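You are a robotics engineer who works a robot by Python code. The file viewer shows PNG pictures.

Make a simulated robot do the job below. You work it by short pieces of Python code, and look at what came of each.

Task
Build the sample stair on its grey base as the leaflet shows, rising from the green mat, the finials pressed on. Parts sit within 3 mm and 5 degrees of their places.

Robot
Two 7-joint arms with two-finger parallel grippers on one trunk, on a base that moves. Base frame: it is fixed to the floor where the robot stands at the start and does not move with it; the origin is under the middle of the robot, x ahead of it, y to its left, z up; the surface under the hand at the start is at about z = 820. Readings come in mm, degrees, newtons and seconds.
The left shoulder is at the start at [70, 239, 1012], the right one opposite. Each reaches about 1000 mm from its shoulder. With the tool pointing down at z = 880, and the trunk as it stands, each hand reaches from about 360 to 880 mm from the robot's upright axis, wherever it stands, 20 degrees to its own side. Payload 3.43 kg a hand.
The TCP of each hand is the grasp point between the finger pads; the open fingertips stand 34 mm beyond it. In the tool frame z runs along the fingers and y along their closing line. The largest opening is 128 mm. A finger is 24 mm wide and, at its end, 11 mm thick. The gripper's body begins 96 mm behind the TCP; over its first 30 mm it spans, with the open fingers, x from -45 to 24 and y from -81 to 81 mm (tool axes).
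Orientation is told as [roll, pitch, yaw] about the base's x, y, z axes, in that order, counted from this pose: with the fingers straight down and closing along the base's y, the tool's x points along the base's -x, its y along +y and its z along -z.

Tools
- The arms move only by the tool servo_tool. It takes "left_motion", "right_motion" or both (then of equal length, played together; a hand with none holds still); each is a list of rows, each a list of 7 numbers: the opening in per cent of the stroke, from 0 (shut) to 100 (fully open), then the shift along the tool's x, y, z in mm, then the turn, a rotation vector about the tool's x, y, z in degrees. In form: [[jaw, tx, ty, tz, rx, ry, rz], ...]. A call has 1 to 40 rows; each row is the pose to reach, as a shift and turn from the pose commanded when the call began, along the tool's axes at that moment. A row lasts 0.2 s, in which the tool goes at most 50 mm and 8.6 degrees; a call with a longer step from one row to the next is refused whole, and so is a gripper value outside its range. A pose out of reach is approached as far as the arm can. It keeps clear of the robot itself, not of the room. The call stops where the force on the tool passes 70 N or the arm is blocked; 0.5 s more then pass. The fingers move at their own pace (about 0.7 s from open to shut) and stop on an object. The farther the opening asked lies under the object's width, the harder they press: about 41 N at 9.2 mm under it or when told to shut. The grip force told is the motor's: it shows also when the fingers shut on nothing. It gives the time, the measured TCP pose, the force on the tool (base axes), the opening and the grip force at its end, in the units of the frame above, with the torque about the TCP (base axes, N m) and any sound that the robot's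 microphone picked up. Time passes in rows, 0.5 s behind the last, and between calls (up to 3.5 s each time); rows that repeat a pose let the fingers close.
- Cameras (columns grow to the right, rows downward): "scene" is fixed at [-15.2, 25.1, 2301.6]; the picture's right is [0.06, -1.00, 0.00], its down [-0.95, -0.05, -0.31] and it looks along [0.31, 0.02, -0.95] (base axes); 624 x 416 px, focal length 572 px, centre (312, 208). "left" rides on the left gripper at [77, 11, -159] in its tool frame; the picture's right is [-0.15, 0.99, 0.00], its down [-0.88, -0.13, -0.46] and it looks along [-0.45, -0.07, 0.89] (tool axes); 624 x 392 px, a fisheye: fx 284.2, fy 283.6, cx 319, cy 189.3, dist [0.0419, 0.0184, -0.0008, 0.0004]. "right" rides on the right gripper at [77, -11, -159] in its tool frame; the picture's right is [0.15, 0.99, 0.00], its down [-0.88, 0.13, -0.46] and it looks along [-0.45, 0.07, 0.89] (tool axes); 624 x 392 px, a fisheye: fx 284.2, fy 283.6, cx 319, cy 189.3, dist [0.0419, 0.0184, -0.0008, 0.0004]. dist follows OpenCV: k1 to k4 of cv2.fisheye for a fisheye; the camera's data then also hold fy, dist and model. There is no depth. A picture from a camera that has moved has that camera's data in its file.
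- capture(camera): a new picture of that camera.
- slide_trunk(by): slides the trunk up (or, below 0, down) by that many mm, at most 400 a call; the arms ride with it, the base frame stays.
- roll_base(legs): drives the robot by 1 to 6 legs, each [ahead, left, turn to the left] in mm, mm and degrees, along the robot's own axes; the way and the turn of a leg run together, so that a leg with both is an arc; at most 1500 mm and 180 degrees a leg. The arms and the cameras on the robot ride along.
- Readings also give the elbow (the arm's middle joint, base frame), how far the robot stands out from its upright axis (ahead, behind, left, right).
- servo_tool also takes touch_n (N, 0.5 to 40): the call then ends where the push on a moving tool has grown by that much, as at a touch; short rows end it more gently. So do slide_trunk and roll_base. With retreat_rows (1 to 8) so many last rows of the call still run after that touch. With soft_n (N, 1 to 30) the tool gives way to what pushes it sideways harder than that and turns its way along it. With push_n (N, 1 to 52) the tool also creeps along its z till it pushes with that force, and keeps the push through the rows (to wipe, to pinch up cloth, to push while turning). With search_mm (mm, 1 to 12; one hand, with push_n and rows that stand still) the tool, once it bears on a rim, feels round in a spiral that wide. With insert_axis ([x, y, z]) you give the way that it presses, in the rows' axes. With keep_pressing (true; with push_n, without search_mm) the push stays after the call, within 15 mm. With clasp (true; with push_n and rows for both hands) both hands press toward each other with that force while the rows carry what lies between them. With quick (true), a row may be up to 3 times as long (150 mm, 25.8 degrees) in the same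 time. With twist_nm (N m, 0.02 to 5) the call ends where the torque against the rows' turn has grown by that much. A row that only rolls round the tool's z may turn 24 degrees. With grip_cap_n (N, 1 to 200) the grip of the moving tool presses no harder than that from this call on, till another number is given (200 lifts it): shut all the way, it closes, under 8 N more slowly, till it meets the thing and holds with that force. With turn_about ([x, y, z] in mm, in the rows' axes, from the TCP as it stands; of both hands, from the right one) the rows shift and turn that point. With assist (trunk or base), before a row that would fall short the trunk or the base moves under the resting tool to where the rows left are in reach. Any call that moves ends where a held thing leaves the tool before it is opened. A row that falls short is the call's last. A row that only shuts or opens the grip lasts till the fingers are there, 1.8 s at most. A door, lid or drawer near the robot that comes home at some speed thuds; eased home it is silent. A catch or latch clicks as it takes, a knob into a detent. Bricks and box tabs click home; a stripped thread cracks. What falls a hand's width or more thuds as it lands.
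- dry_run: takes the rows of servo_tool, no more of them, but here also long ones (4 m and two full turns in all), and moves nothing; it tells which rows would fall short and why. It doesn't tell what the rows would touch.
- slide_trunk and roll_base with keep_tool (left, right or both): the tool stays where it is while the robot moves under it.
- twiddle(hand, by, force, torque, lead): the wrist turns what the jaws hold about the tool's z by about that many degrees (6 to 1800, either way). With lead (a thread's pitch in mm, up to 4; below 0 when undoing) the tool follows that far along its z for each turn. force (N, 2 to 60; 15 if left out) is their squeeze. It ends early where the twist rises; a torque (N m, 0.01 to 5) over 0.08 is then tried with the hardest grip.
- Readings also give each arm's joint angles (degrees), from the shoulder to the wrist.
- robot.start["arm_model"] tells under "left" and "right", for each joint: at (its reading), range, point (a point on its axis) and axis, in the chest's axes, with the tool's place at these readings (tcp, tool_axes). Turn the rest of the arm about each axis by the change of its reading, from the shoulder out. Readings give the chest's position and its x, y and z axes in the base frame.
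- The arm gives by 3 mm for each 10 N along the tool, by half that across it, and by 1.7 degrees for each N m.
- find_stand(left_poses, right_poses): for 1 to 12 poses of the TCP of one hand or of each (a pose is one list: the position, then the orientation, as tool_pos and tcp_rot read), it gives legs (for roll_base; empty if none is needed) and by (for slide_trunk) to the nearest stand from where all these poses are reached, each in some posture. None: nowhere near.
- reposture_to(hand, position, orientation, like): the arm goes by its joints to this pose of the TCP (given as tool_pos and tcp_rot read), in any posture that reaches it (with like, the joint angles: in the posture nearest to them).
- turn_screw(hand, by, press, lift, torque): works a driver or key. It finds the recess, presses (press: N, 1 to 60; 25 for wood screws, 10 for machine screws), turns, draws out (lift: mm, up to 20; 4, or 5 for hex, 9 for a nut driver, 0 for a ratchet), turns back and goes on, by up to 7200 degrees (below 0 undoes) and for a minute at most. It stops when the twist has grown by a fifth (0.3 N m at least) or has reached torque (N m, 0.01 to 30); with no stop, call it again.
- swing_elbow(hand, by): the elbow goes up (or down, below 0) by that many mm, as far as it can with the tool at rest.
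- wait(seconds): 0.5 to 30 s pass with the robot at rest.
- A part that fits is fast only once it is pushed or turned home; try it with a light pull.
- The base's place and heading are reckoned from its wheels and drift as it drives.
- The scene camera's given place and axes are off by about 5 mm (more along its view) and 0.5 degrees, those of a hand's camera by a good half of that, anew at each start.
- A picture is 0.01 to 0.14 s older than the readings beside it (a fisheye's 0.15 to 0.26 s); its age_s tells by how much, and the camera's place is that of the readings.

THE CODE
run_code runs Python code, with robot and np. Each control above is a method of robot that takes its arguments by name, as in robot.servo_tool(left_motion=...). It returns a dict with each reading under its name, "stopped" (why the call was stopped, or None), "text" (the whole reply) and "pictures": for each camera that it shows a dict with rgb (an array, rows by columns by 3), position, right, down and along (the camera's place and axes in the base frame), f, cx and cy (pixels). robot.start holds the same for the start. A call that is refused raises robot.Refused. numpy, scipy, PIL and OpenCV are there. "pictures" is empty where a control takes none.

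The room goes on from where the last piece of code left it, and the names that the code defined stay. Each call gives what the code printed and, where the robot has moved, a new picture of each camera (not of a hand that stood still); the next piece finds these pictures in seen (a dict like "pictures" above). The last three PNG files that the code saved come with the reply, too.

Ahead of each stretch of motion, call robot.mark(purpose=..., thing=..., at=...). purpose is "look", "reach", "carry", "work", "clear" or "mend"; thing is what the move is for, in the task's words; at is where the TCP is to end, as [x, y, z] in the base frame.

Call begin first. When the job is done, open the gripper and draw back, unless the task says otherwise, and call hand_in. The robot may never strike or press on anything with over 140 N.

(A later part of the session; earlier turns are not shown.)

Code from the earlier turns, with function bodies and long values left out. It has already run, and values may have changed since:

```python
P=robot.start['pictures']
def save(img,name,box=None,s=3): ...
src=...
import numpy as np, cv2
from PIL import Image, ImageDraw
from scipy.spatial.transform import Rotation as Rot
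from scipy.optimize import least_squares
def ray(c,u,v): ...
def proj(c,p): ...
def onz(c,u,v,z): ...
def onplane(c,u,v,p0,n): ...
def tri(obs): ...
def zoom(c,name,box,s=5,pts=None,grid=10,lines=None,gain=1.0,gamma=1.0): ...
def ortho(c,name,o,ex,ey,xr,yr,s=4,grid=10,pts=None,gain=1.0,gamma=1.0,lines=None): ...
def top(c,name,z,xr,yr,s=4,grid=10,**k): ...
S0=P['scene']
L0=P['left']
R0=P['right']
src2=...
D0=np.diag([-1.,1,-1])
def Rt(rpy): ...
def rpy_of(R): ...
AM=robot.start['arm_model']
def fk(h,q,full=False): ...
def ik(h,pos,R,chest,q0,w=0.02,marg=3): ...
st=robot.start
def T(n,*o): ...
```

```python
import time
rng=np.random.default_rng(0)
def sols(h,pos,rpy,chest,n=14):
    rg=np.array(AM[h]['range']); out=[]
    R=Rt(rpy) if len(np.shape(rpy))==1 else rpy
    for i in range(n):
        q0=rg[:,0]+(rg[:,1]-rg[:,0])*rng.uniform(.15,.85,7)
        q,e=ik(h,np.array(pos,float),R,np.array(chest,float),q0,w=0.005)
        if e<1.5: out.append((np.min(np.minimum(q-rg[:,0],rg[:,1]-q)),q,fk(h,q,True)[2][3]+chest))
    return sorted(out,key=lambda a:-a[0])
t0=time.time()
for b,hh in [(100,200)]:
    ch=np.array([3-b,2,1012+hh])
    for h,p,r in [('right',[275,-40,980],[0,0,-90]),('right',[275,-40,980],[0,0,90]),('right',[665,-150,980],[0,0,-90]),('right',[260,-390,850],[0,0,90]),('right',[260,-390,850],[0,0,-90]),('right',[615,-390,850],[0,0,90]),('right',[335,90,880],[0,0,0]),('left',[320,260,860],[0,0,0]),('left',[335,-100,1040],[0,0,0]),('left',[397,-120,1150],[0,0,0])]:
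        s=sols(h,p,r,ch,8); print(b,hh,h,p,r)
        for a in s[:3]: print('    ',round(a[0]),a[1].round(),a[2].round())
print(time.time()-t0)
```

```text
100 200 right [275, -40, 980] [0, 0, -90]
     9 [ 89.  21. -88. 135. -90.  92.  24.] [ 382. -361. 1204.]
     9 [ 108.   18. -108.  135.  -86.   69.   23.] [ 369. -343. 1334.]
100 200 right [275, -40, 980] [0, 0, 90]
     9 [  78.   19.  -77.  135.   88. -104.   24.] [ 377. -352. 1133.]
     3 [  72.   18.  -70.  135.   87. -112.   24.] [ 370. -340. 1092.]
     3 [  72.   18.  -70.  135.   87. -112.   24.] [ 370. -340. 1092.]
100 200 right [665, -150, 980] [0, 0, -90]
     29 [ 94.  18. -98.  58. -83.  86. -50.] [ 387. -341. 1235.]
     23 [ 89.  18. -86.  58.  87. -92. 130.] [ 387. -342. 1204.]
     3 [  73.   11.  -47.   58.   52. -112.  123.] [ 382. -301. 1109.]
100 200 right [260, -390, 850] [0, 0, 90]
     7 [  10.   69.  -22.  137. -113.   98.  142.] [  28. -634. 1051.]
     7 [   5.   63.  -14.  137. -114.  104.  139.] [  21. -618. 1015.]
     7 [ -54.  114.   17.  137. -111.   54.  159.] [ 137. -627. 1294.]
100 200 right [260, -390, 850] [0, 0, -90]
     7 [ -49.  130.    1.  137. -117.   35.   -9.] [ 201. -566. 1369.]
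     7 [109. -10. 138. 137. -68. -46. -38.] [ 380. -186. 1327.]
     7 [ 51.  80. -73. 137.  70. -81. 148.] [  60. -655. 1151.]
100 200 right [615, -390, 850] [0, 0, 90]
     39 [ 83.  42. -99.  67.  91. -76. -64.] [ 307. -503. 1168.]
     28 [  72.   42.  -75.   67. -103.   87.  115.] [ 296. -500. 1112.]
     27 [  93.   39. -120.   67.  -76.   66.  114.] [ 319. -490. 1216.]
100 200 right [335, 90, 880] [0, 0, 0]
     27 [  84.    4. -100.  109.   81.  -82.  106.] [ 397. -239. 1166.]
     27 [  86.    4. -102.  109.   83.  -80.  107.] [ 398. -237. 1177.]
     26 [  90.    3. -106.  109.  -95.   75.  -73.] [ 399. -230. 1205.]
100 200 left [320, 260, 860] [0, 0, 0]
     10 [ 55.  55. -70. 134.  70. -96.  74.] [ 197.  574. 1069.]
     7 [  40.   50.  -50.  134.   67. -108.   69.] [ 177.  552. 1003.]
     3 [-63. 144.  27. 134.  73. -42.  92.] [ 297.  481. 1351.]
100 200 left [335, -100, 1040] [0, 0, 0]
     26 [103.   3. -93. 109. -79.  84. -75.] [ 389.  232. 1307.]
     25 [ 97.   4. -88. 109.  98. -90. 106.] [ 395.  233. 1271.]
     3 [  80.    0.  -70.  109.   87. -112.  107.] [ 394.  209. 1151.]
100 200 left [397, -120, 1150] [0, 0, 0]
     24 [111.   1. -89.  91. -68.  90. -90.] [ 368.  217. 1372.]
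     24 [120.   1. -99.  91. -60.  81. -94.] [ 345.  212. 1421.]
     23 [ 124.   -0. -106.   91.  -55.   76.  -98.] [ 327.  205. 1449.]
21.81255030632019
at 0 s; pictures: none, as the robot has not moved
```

```python
import pickle
LOG=[]   # all pictures with poses
ST={}
def upd(r,tag=None):
    global ST
    if 'right_tool_pos' in r: ST={k:v for k,v in r.items() if k!='pictures'}
    return r
def brief(r,h=None):
    for hh in ([h] if h else ['left','right']):
        print(hh,'t',r.get('t'),'pos',r[hh+'_tool_pos'],'rot',r[hh+'_tcp_rot'],'F',r[hh+'_force'],'M',r[hh+'_ft_torque'],'w',r[hh+'_gripper_width'],'g',r[hh+'_grasp_force'],'\n   q',r[hh+'_joint angles'],'elb',r[hh+'_elbow'],'stopped',r['stopped'])
V={}
def keep(name,c,h,st):
    c=dict(c); c['hand']=h
    if h!='scene':
        c['tp']=np.array(st[h+'_tool_pos']); c['tR']=Rt(st[h+'_tcp_rot']); c['w']=st[h+'_gripper_width']
    c['name']=name; V[name]=c; return c
keep('S0',S0,'scene',robot.start);keep('L0',L0,'left',robot.start);keep('R0',R0,'right',robot.start)
robot.mark(purpose='reach',thing='stringer',at=[557,63,1145])
r=upd(robot.slide_trunk(by=200,keep_tool='both')); print(r['text'])
r=upd(robot.roll_base(legs=[[-110,0,0]])); print(r['text']); print(r['pictures'].keys())
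```

```text
t: 3.6
left_tool_pos: [355.9, 485.9, 1133.5]
left_tcp_rot: [-0.2, 0.2, 0.1]
left_force: [-0.1, 0.4, 0.5]
left_ft_torque: [-0.01, 0.01, 0.01]
left_gripper_width: 127.9
left_grasp_force: 0.1
left_joint angles: [19.0, 110.9, -5.7, 127.4, 114.3, -88.9, 32.6]
left_elbow: [49.9, 640.4, 1365.9]
right_tool_pos: [666.1, 63.5, 1143.8]
right_tcp_rot: [-0.1, 0.1, 0.0]
right_force: [0.0, -0.3, 0.3]
right_ft_torque: [-0.01, 0.01, 0.01]
right_gripper_width: 128.1
right_grasp_force: 0.0
right_joint angles: [107.0, 2.0, -91.8, 64.2, -74.3, 96.2, -117.2]
right_elbow: [482.8, -221.1, 1336.8]
trunk travel left (down, up): [-692.0, 248.0]
robot x, y, heading: [-1.3, 0.7, -0.0]
stands out: [718.0, 299.0, 729.0, 303.0]
chest position: [4.0, 2.7, 1211.1]
chest axes: [[1.0, 0.0, -0.0033], [0.0, 1.0, -0.0021], [0.0033, 0.0021, 1.0]]
t: 5.5
left_tool_pos: [247.8, 486.7, 1133.0]
left_tcp_rot: [-0.2, 0.3, 0.0]
left_force: [-0.7, -0.4, -0.6]
left_ft_torque: [-0.01, 0.02, 0.01]
left_gripper_width: 127.9
left_grasp_force: 0.0
left_joint angles: [18.9, 111.0, -5.6, 127.3, 114.3, -88.9, 32.5]
left_elbow: [-55.1, 639.8, 1366.3]
right_tool_pos: [555.3, 62.9, 1143.4]
right_tcp_rot: [-0.1, 0.2, 0.0]
right_force: [1.0, -1.0, 0.2]
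right_ft_torque: [0.03, -0.02, -0.01]
right_gripper_width: 128.1
right_grasp_force: 0.0
right_joint angles: [107.0, 1.9, -91.8, 64.0, -74.3, 96.2, -117.3]
right_elbow: [369.2, -222.2, 1336.9]
trunk travel left (down, up): [-692.0, 248.0]
robot x, y, heading: [-112.2, -3.2, -0.1]
stands out: [720.0, 299.0, 729.0, 302.0]
chest position: [-105.6, 3.2, 1211.6]
chest axes: [[1.0, -0.002, -0.0042], [0.002, 1.0, -0.0022], [0.0042, 0.0022, 1.0]]
dict_keys([])
at 6 s; pictures: scene, right, left
```

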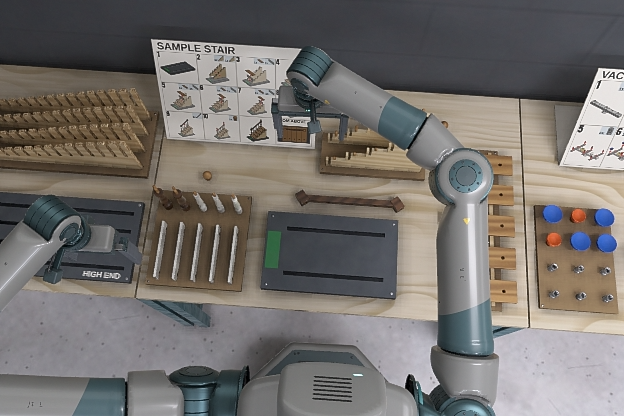

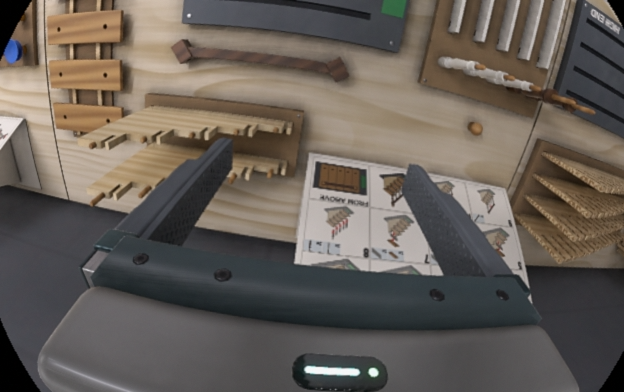

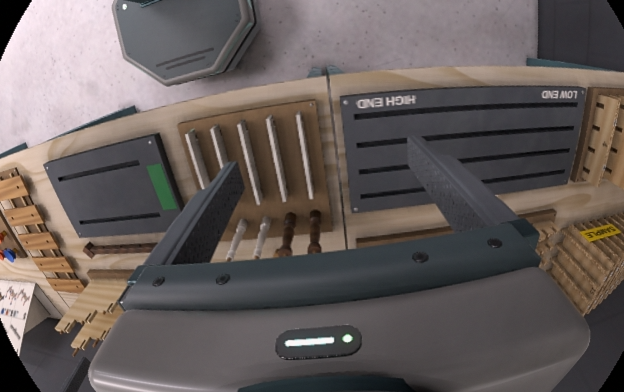

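```python
print(seen.keys(), {a:b for a,b in seen['right'].items() if a!='rgb'})
S1=keep('S1',seen['scene'],'scene',ST);L1=keep('L1',seen['left'],'left',ST);R1=keep('R1',seen['right'],'right',ST)
for c in [L0,R0,L1,R1]:
    print(c['name'],c['tR'].T@(c['position']-c['tp']),c['tR'].T@c['right'],c['tR'].T@c['down'],c['tR'].T@c['along'])
zoom(R1,'a.png',(40,60,320,215),5,grid=10)
zoom(R1,'b.png',(160,0,420,100),6,grid=10)
zoom(S1,'c.png',(280,110,450,230),8,grid=10)
```

```text
dict_keys(['scene', 'right', 'left']) {'position': array([ 479.4,   51.8, 1302.6]), 'right': array([-0.14,  0.99, -0.  ]), 'down': array([0.88, 0.13, 0.45]), 'along': array([ 0.45,  0.06, -0.89]), 'f': 284.2, 'cx': 319.0, 'cy': 189.3, 'fy': 283.6, 'dist': array([ 0.04,  0.02, -0.  ,  0.  ]), 'model': 'fisheye', 'age_s': 0.181}
Traceback (most recent call last):
  File "code7", line 5, in <module>
    print(c['name'],c['tR'].T@(c['position']-c['tp']),c['tR'].T@c['right'],c['tR'].T@c['down'],c['tR'].T@c['along'])
          ~^^^^^^^^
KeyError: 'name'
at 6 s; pictures: none, as the robot has not moved
```

```python
S0,L0,R0=V['S0'],V['L0'],V['R0']
np.set_printoptions(precision=4,suppress=True,linewidth=160)
for c in [L0,R0,L1,R1]:
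    print(c['name'],c['tR'].T@(c['position']-c['tp']),c['tR'].T@c['right'],c['tR'].T@c['down'],c['tR'].T@c['along'])
np.set_printoptions(precision=2,suppress=True,linewidth=160)
zoom(R1,'a.png',(40,60,320,215),5,grid=10)
zoom(R1,'b.png',(160,0,420,100),6,grid=10)
zoom(S1,'c.png',(280,110,450,230),8,grid=10)
```

```text
L0 [  76.134    11.8767 -159.0776] [-0.1476  0.989  -0.0023] [-0.8789 -0.1322 -0.4583] [-0.4537 -0.0657  0.8888]
R0 [  76.8  -11.3 -159.2] [0.1436 0.9897 0.    ] [-0.8809  0.1279 -0.4557] [-0.4511  0.0654  0.8901]
L1 [  77.0362   11.2432 -159.539 ] [-0.1488  0.9888 -0.0015] [-0.8792 -0.1331 -0.4575] [-0.4527 -0.0667  0.8892]
R1 [  76.4552  -11.3774 -158.9145] [ 0.1432  0.9897 -0.0011] [-0.8802  0.1267 -0.4573] [-0.4525  0.0665  0.8893]
at 6 s; pictures: a.png, b.png, c.png
```

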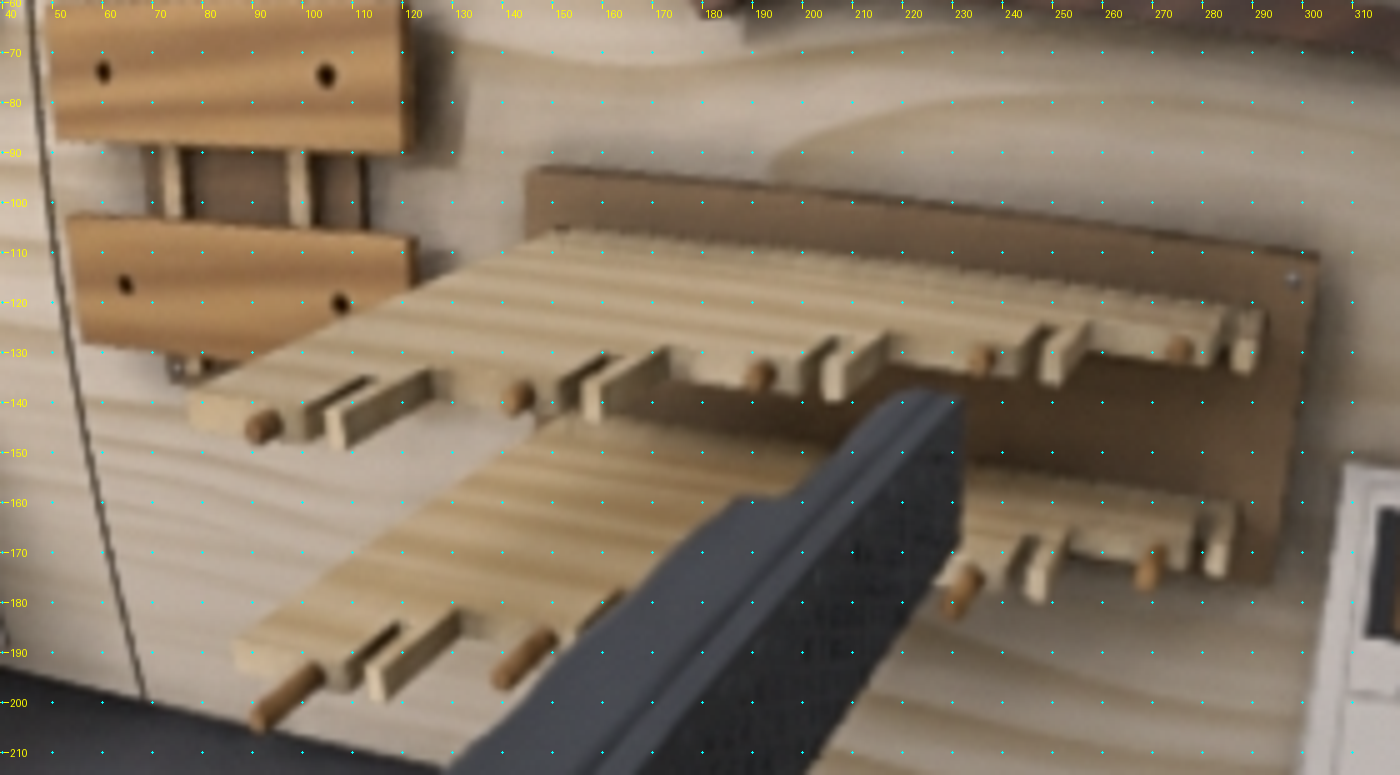

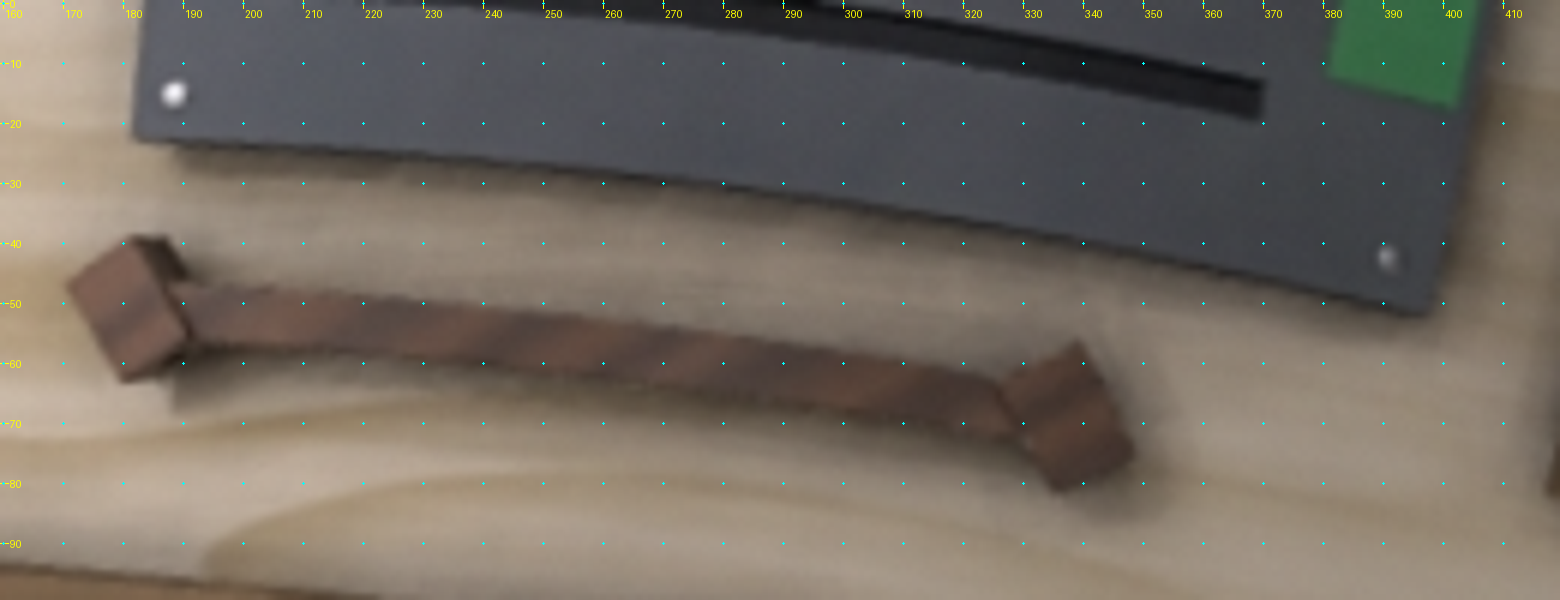

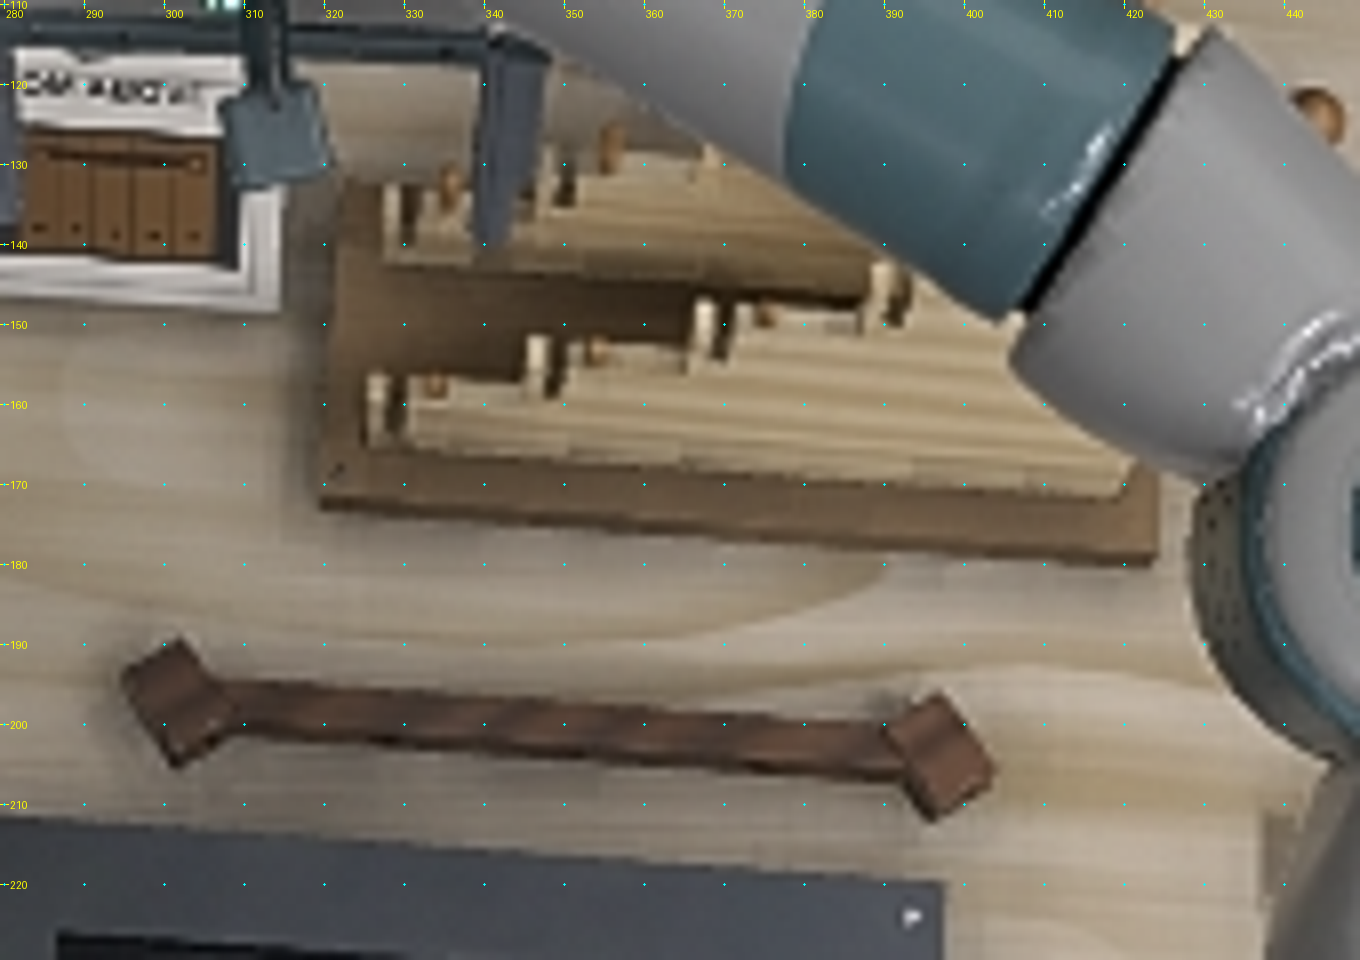

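```python
src3=r'''
from scipy.spatial.transform import Slerp
CMD={}; JAW={'left':100.,'right':100.}
def meas(h): return np.array(ST[h+'_tool_pos'],float),Rt(ST[h+'_tcp_rot'])
def resync(h): CMD[h]=meas(h)
def asR(r): 
    r=np.array(r,float); return Rt(r) if r.ndim==1 else r
def plan(h,wps,v=40.,w=7.5,blend=30.,acc=0.3,n=None,endslow=None):
    """wps: list of (pos, rot or None, opening mm or None). returns list of (jaw%,pos,R)"""
    p0,R0_=CMD[h]; Ps=[p0];Rs=[R0_];Js=[JAW[h]]
    for q in wps:
        Ps.append(np.array(q[0],float)); Rs.append(Rs[-1] if len(q)<2 or q[1] is None else asR(q[1])); Js.append(Js[-1] if len(q)<3 or q[2] is None else q[2]/1.28)
    d=[max(np.linalg.norm(Ps[i+1]-Ps[i])/v,np.degrees(Rot.from_matrix(Rs[i].T@Rs[i+1]).magnitude())/w,1e-3) for i in range(len(Ps)-1)]
    s=np.r_[0,np.cumsum(d)]; sl=Slerp(s,Rot.from_matrix(np.array(Rs))); Ps=np.array(Ps)
    L=s[-1]
    def at(u):
        u=np.clip(u,0,L); hw=min(blend/v,u,L-u); us=np.clip(u+np.linspace(-hw,hw,11),0,L)
        p=np.array([np.interp(us,s,Ps[:,k]).mean() for k in range(3)])
        return np.interp(u,s,Js),p,sl(us).mean().as_matrix()
    N=1
    while True:
        sp=np.minimum(1,np.minimum((np.arange(N)+1)*acc*1.3,(N-np.arange(N))*acc))
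        if sp.sum()>=L and (n is None or N>=n): break
        N+=1
    us=np.cumsum(sp)*L/sp.sum()
    return [at(u) for u in us]
def torows(h,path):
    p0,R0_=CMD[h]
    return [[float(np.clip(j,0,100))]+list(map(float,R0_.T@(p-p0)))+list(map(float,np.degrees(Rot.from_matrix(R0_.T@R).as_rotvec()))) for j,p,R in path]
def run(paths,quiet=False,**k):
    N=max(len(p) for p in paths.values())
    paths={h:p+[p[-1]]*(N-len(p)) for h,p in paths.items()}
    for i in range(0,N,40):
        r=upd(robot.servo_tool(**{h+'_motion':torows(h,p[i:i+40]) for h,p in paths.items()},**k))
        for h,p in paths.items():
            e=p[i:i+40][-1]; CMD[h]=(e[1],e[2]); JAW[h]=e[0]
            if r['stopped'] or 'push_n' in k or 'soft_n' in k: resync(h)
        if r['stopped']: break
    if not quiet:
        for h in paths: brief(r,h)
        ex=[l for l in r['text'].split('\n') if not any(l.startswith(a) for a in ['t:','left_','right_','trunk travel','robot x','stands out','chest '])]
        if ex: print('   TEXT',ex)
    return r
def go(h,wps,kw={},**k): return run({h:plan(h,wps,**k)},**kw)
def dry(h,wps,**k):
    r=robot.dry_run(**{h+'_motion':torows(h,plan(h,wps,**k))}); print(r['text']); return r
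def grip(h,mm,**k):
    return run({h:[(mm/1.28,CMD[h][0],CMD[h][1])]},**k)
def snap(name,h):
    r=robot.capture(camera=h); 
    return keep(name,r['pictures'][h],h,ST)
'''
open('util3.py','w').write(src3); exec(src3)
resync('left');resync('right')
T('np1',(R0,282,55.3),(R1,275.5,129.7))
T('np3',(R0,191.5,48),(R1,191,135))
T('np5',(R0,81,48.3),(R1,91,145.5))
T('fp5',(R0,73,114.5),(R1,91.3,204))
T('hole far L',(R0,102.5,60.8),(R1,107.5,120.3))
T('hole 2 L',(R0,103.2,12),(R1,104.7,74.6))
T('rack screw',(R0,306,46),(R1,298,115.3))
ortho(R1,'a.png',[590,0,0],[0,-1,0],[0,0,1],(-50,270),(810,1080),s=4,grid=10)
ortho(S0,'b.png',[594,0,0],[0,-1,0],[0,0,1],(-50,270),(810,1080),s=4,grid=10)
dry('right',[([597,-160,1110],[0,0,-90],44)])
```

```text
np1 [598.88   1.41 885.13] [array([0.7, 0.1]), array([-0.6, -0. ])]
np3 [ 596.28 -101.5   961.51] [array([0.5, 0.1]), array([-0.5, -0. ])]
np5 [ 593.59 -203.24 1038.7 ] [array([0.5, 0.1]), array([-0.5, -0. ])]
fp5 [ 663.02 -204.95 1057.88] [array([0.8, 0.1]), array([-0.7, -0. ])]
hole far L [ 620.88 -335.27  846.54] [array([0.6, 0.2]), array([-0.6, -0.1])]
hole 2 L [ 533.78 -331.69  848.08] [array([0.5, 0.1]), array([-0.5, -0. ])]
rack screw [580.79  31.33 847.1 ] [array([0.5, 0. ]), array([-0.5,  0. ])]
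every row is in reach
at 6 s; pictures: scene, a.png, b.png
```

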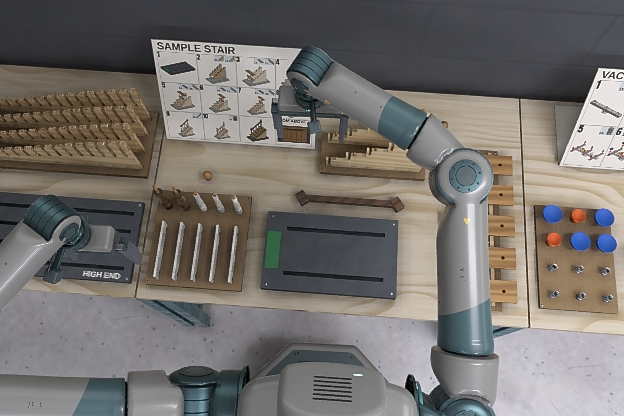

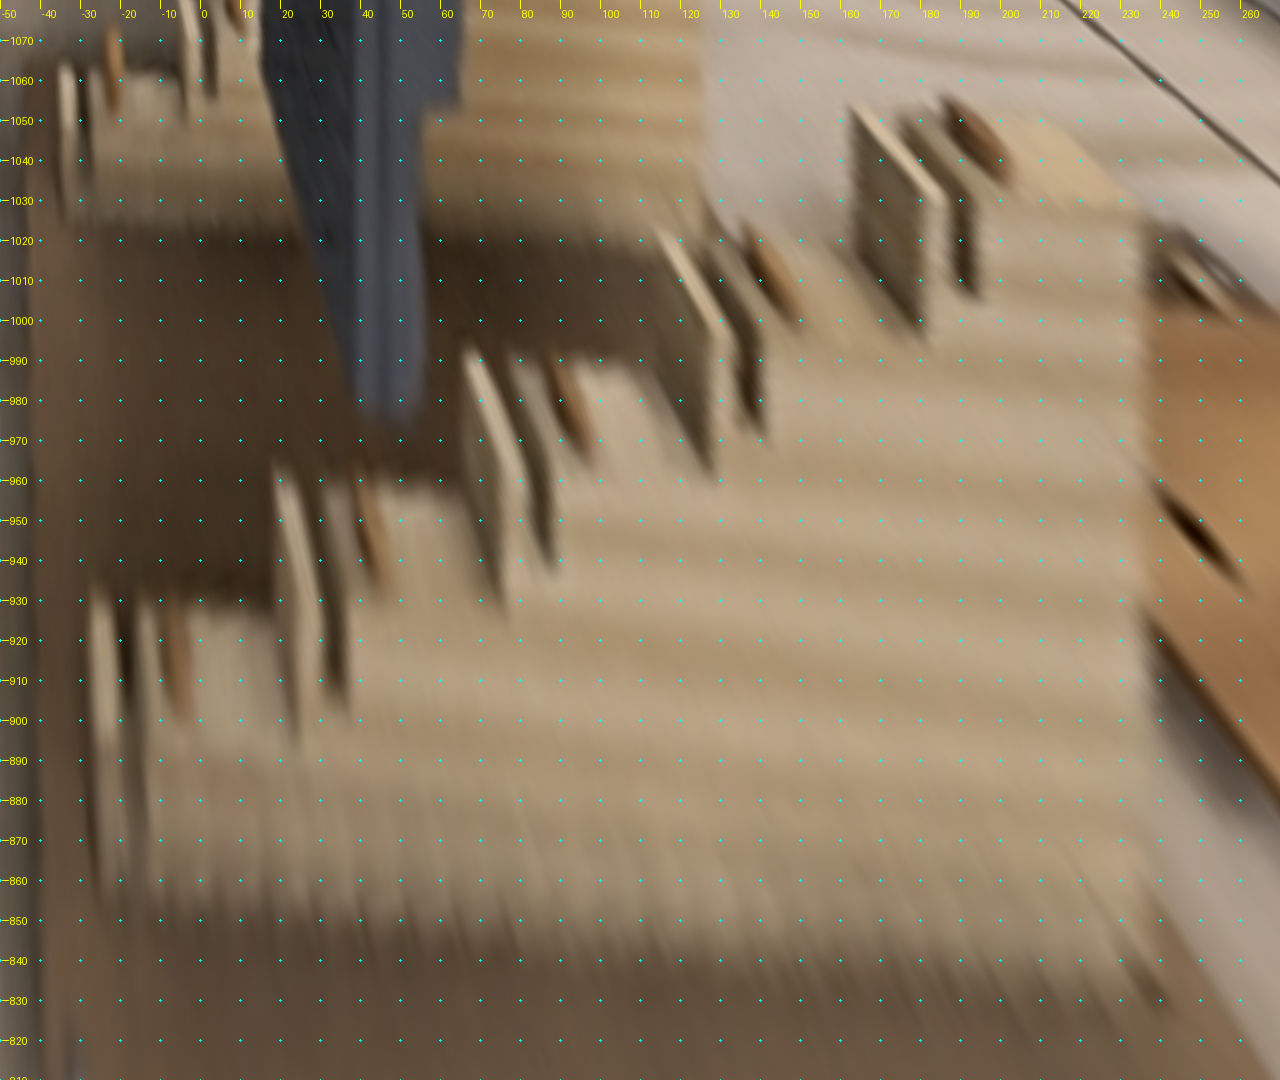

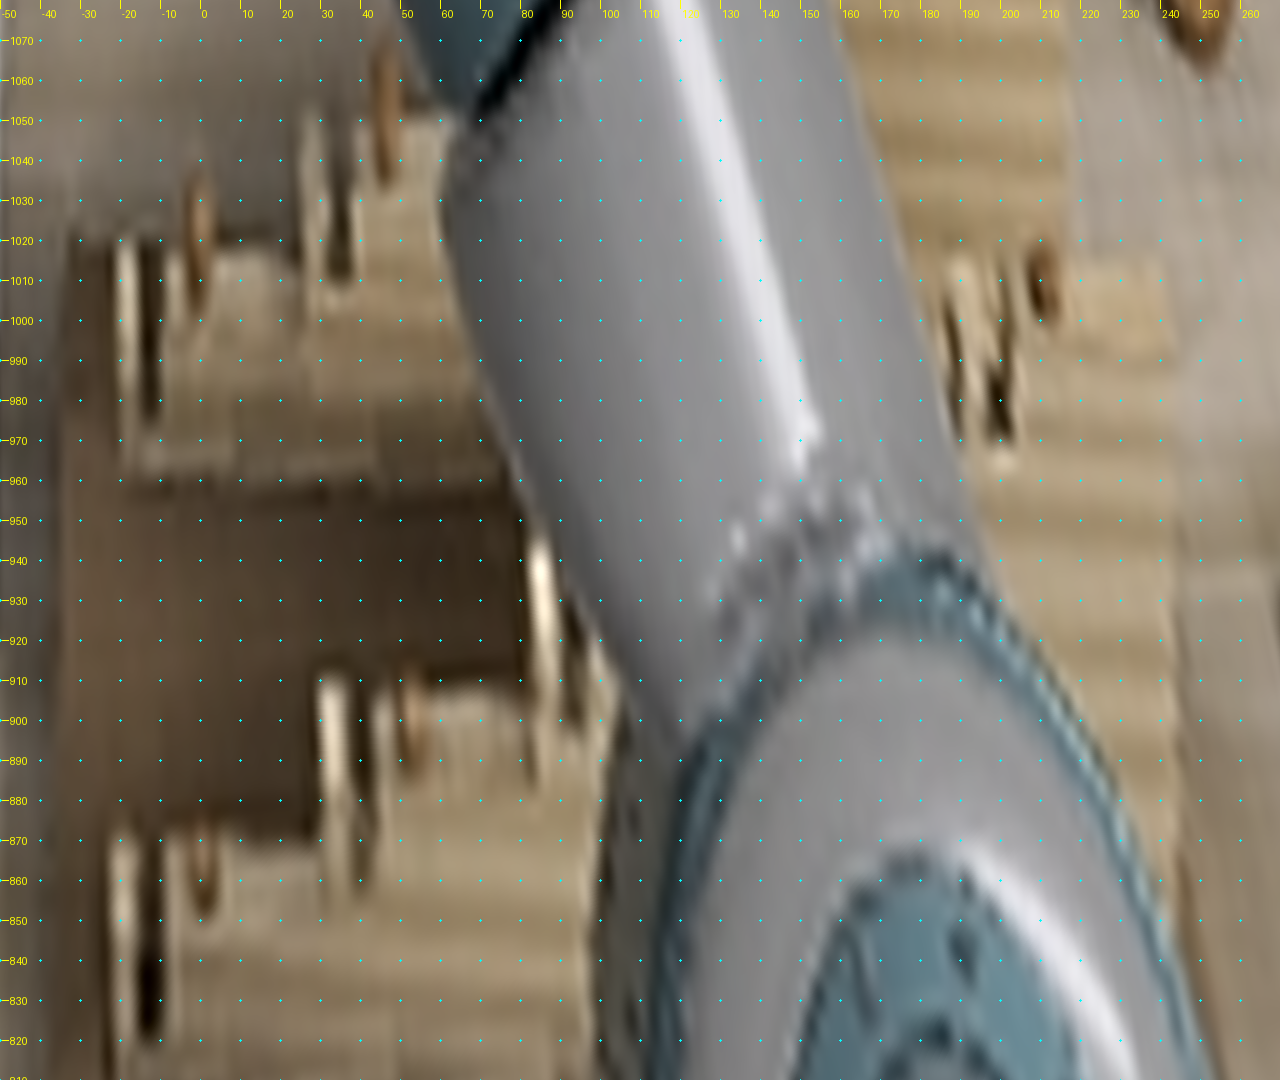

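```python
robot.mark(purpose='reach',thing='stringer with short pegs',at=[597,-155,990])
r=go('right',[([596,-150,1112],[0,0,-90],44)])
```

```text
right t 10.2 pos [595.2, -151.7, 1113.1] rot [-0.1, 0.2, -90.0] F [-0.2, 0.4, 0.3] M [0.01, 0.01, 0.0] w 44.0 g 0.1 
   q [108.5, 24.0, -101.2, 73.9, -72.8, 91.1, -41.5] elb [341.0, -382.1, 1333.3] stopped None
   TEXT ["right joints allow a turn about the tool's z of: [230.0, -130.0]"]
at 10 s; pictures: scene, right
```

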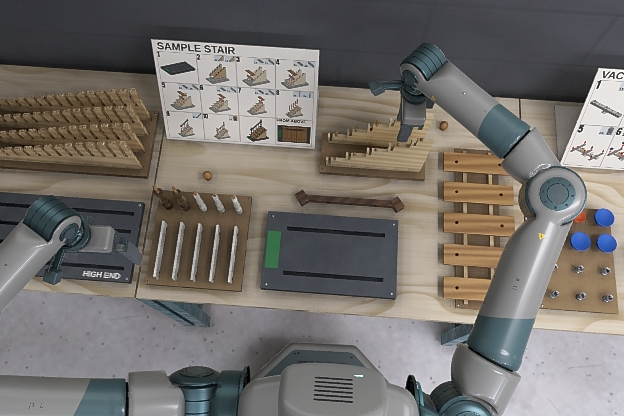

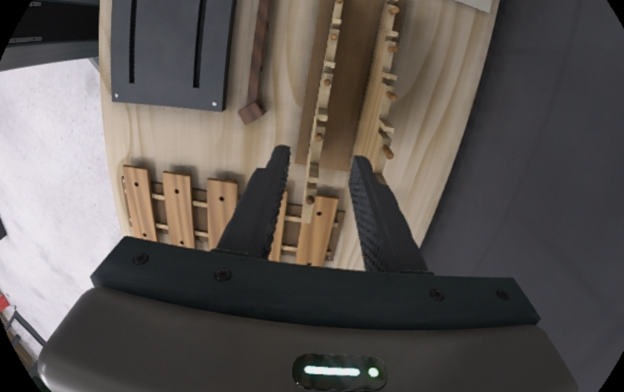

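```python
S2=keep('S2',seen['scene'],'scene',ST);R2=keep('R2',seen['right'],'right',ST)
zoom(R2,'a.png',(260,0,420,230),6,grid=10)
zoom(R2,'b.png',(100,0,280,140),8,grid=10)
zoom(R2,'c.png',(110,140,350,280),6,grid=10)
```

```text
at 10 s; pictures: a.png, b.png, c.png
```

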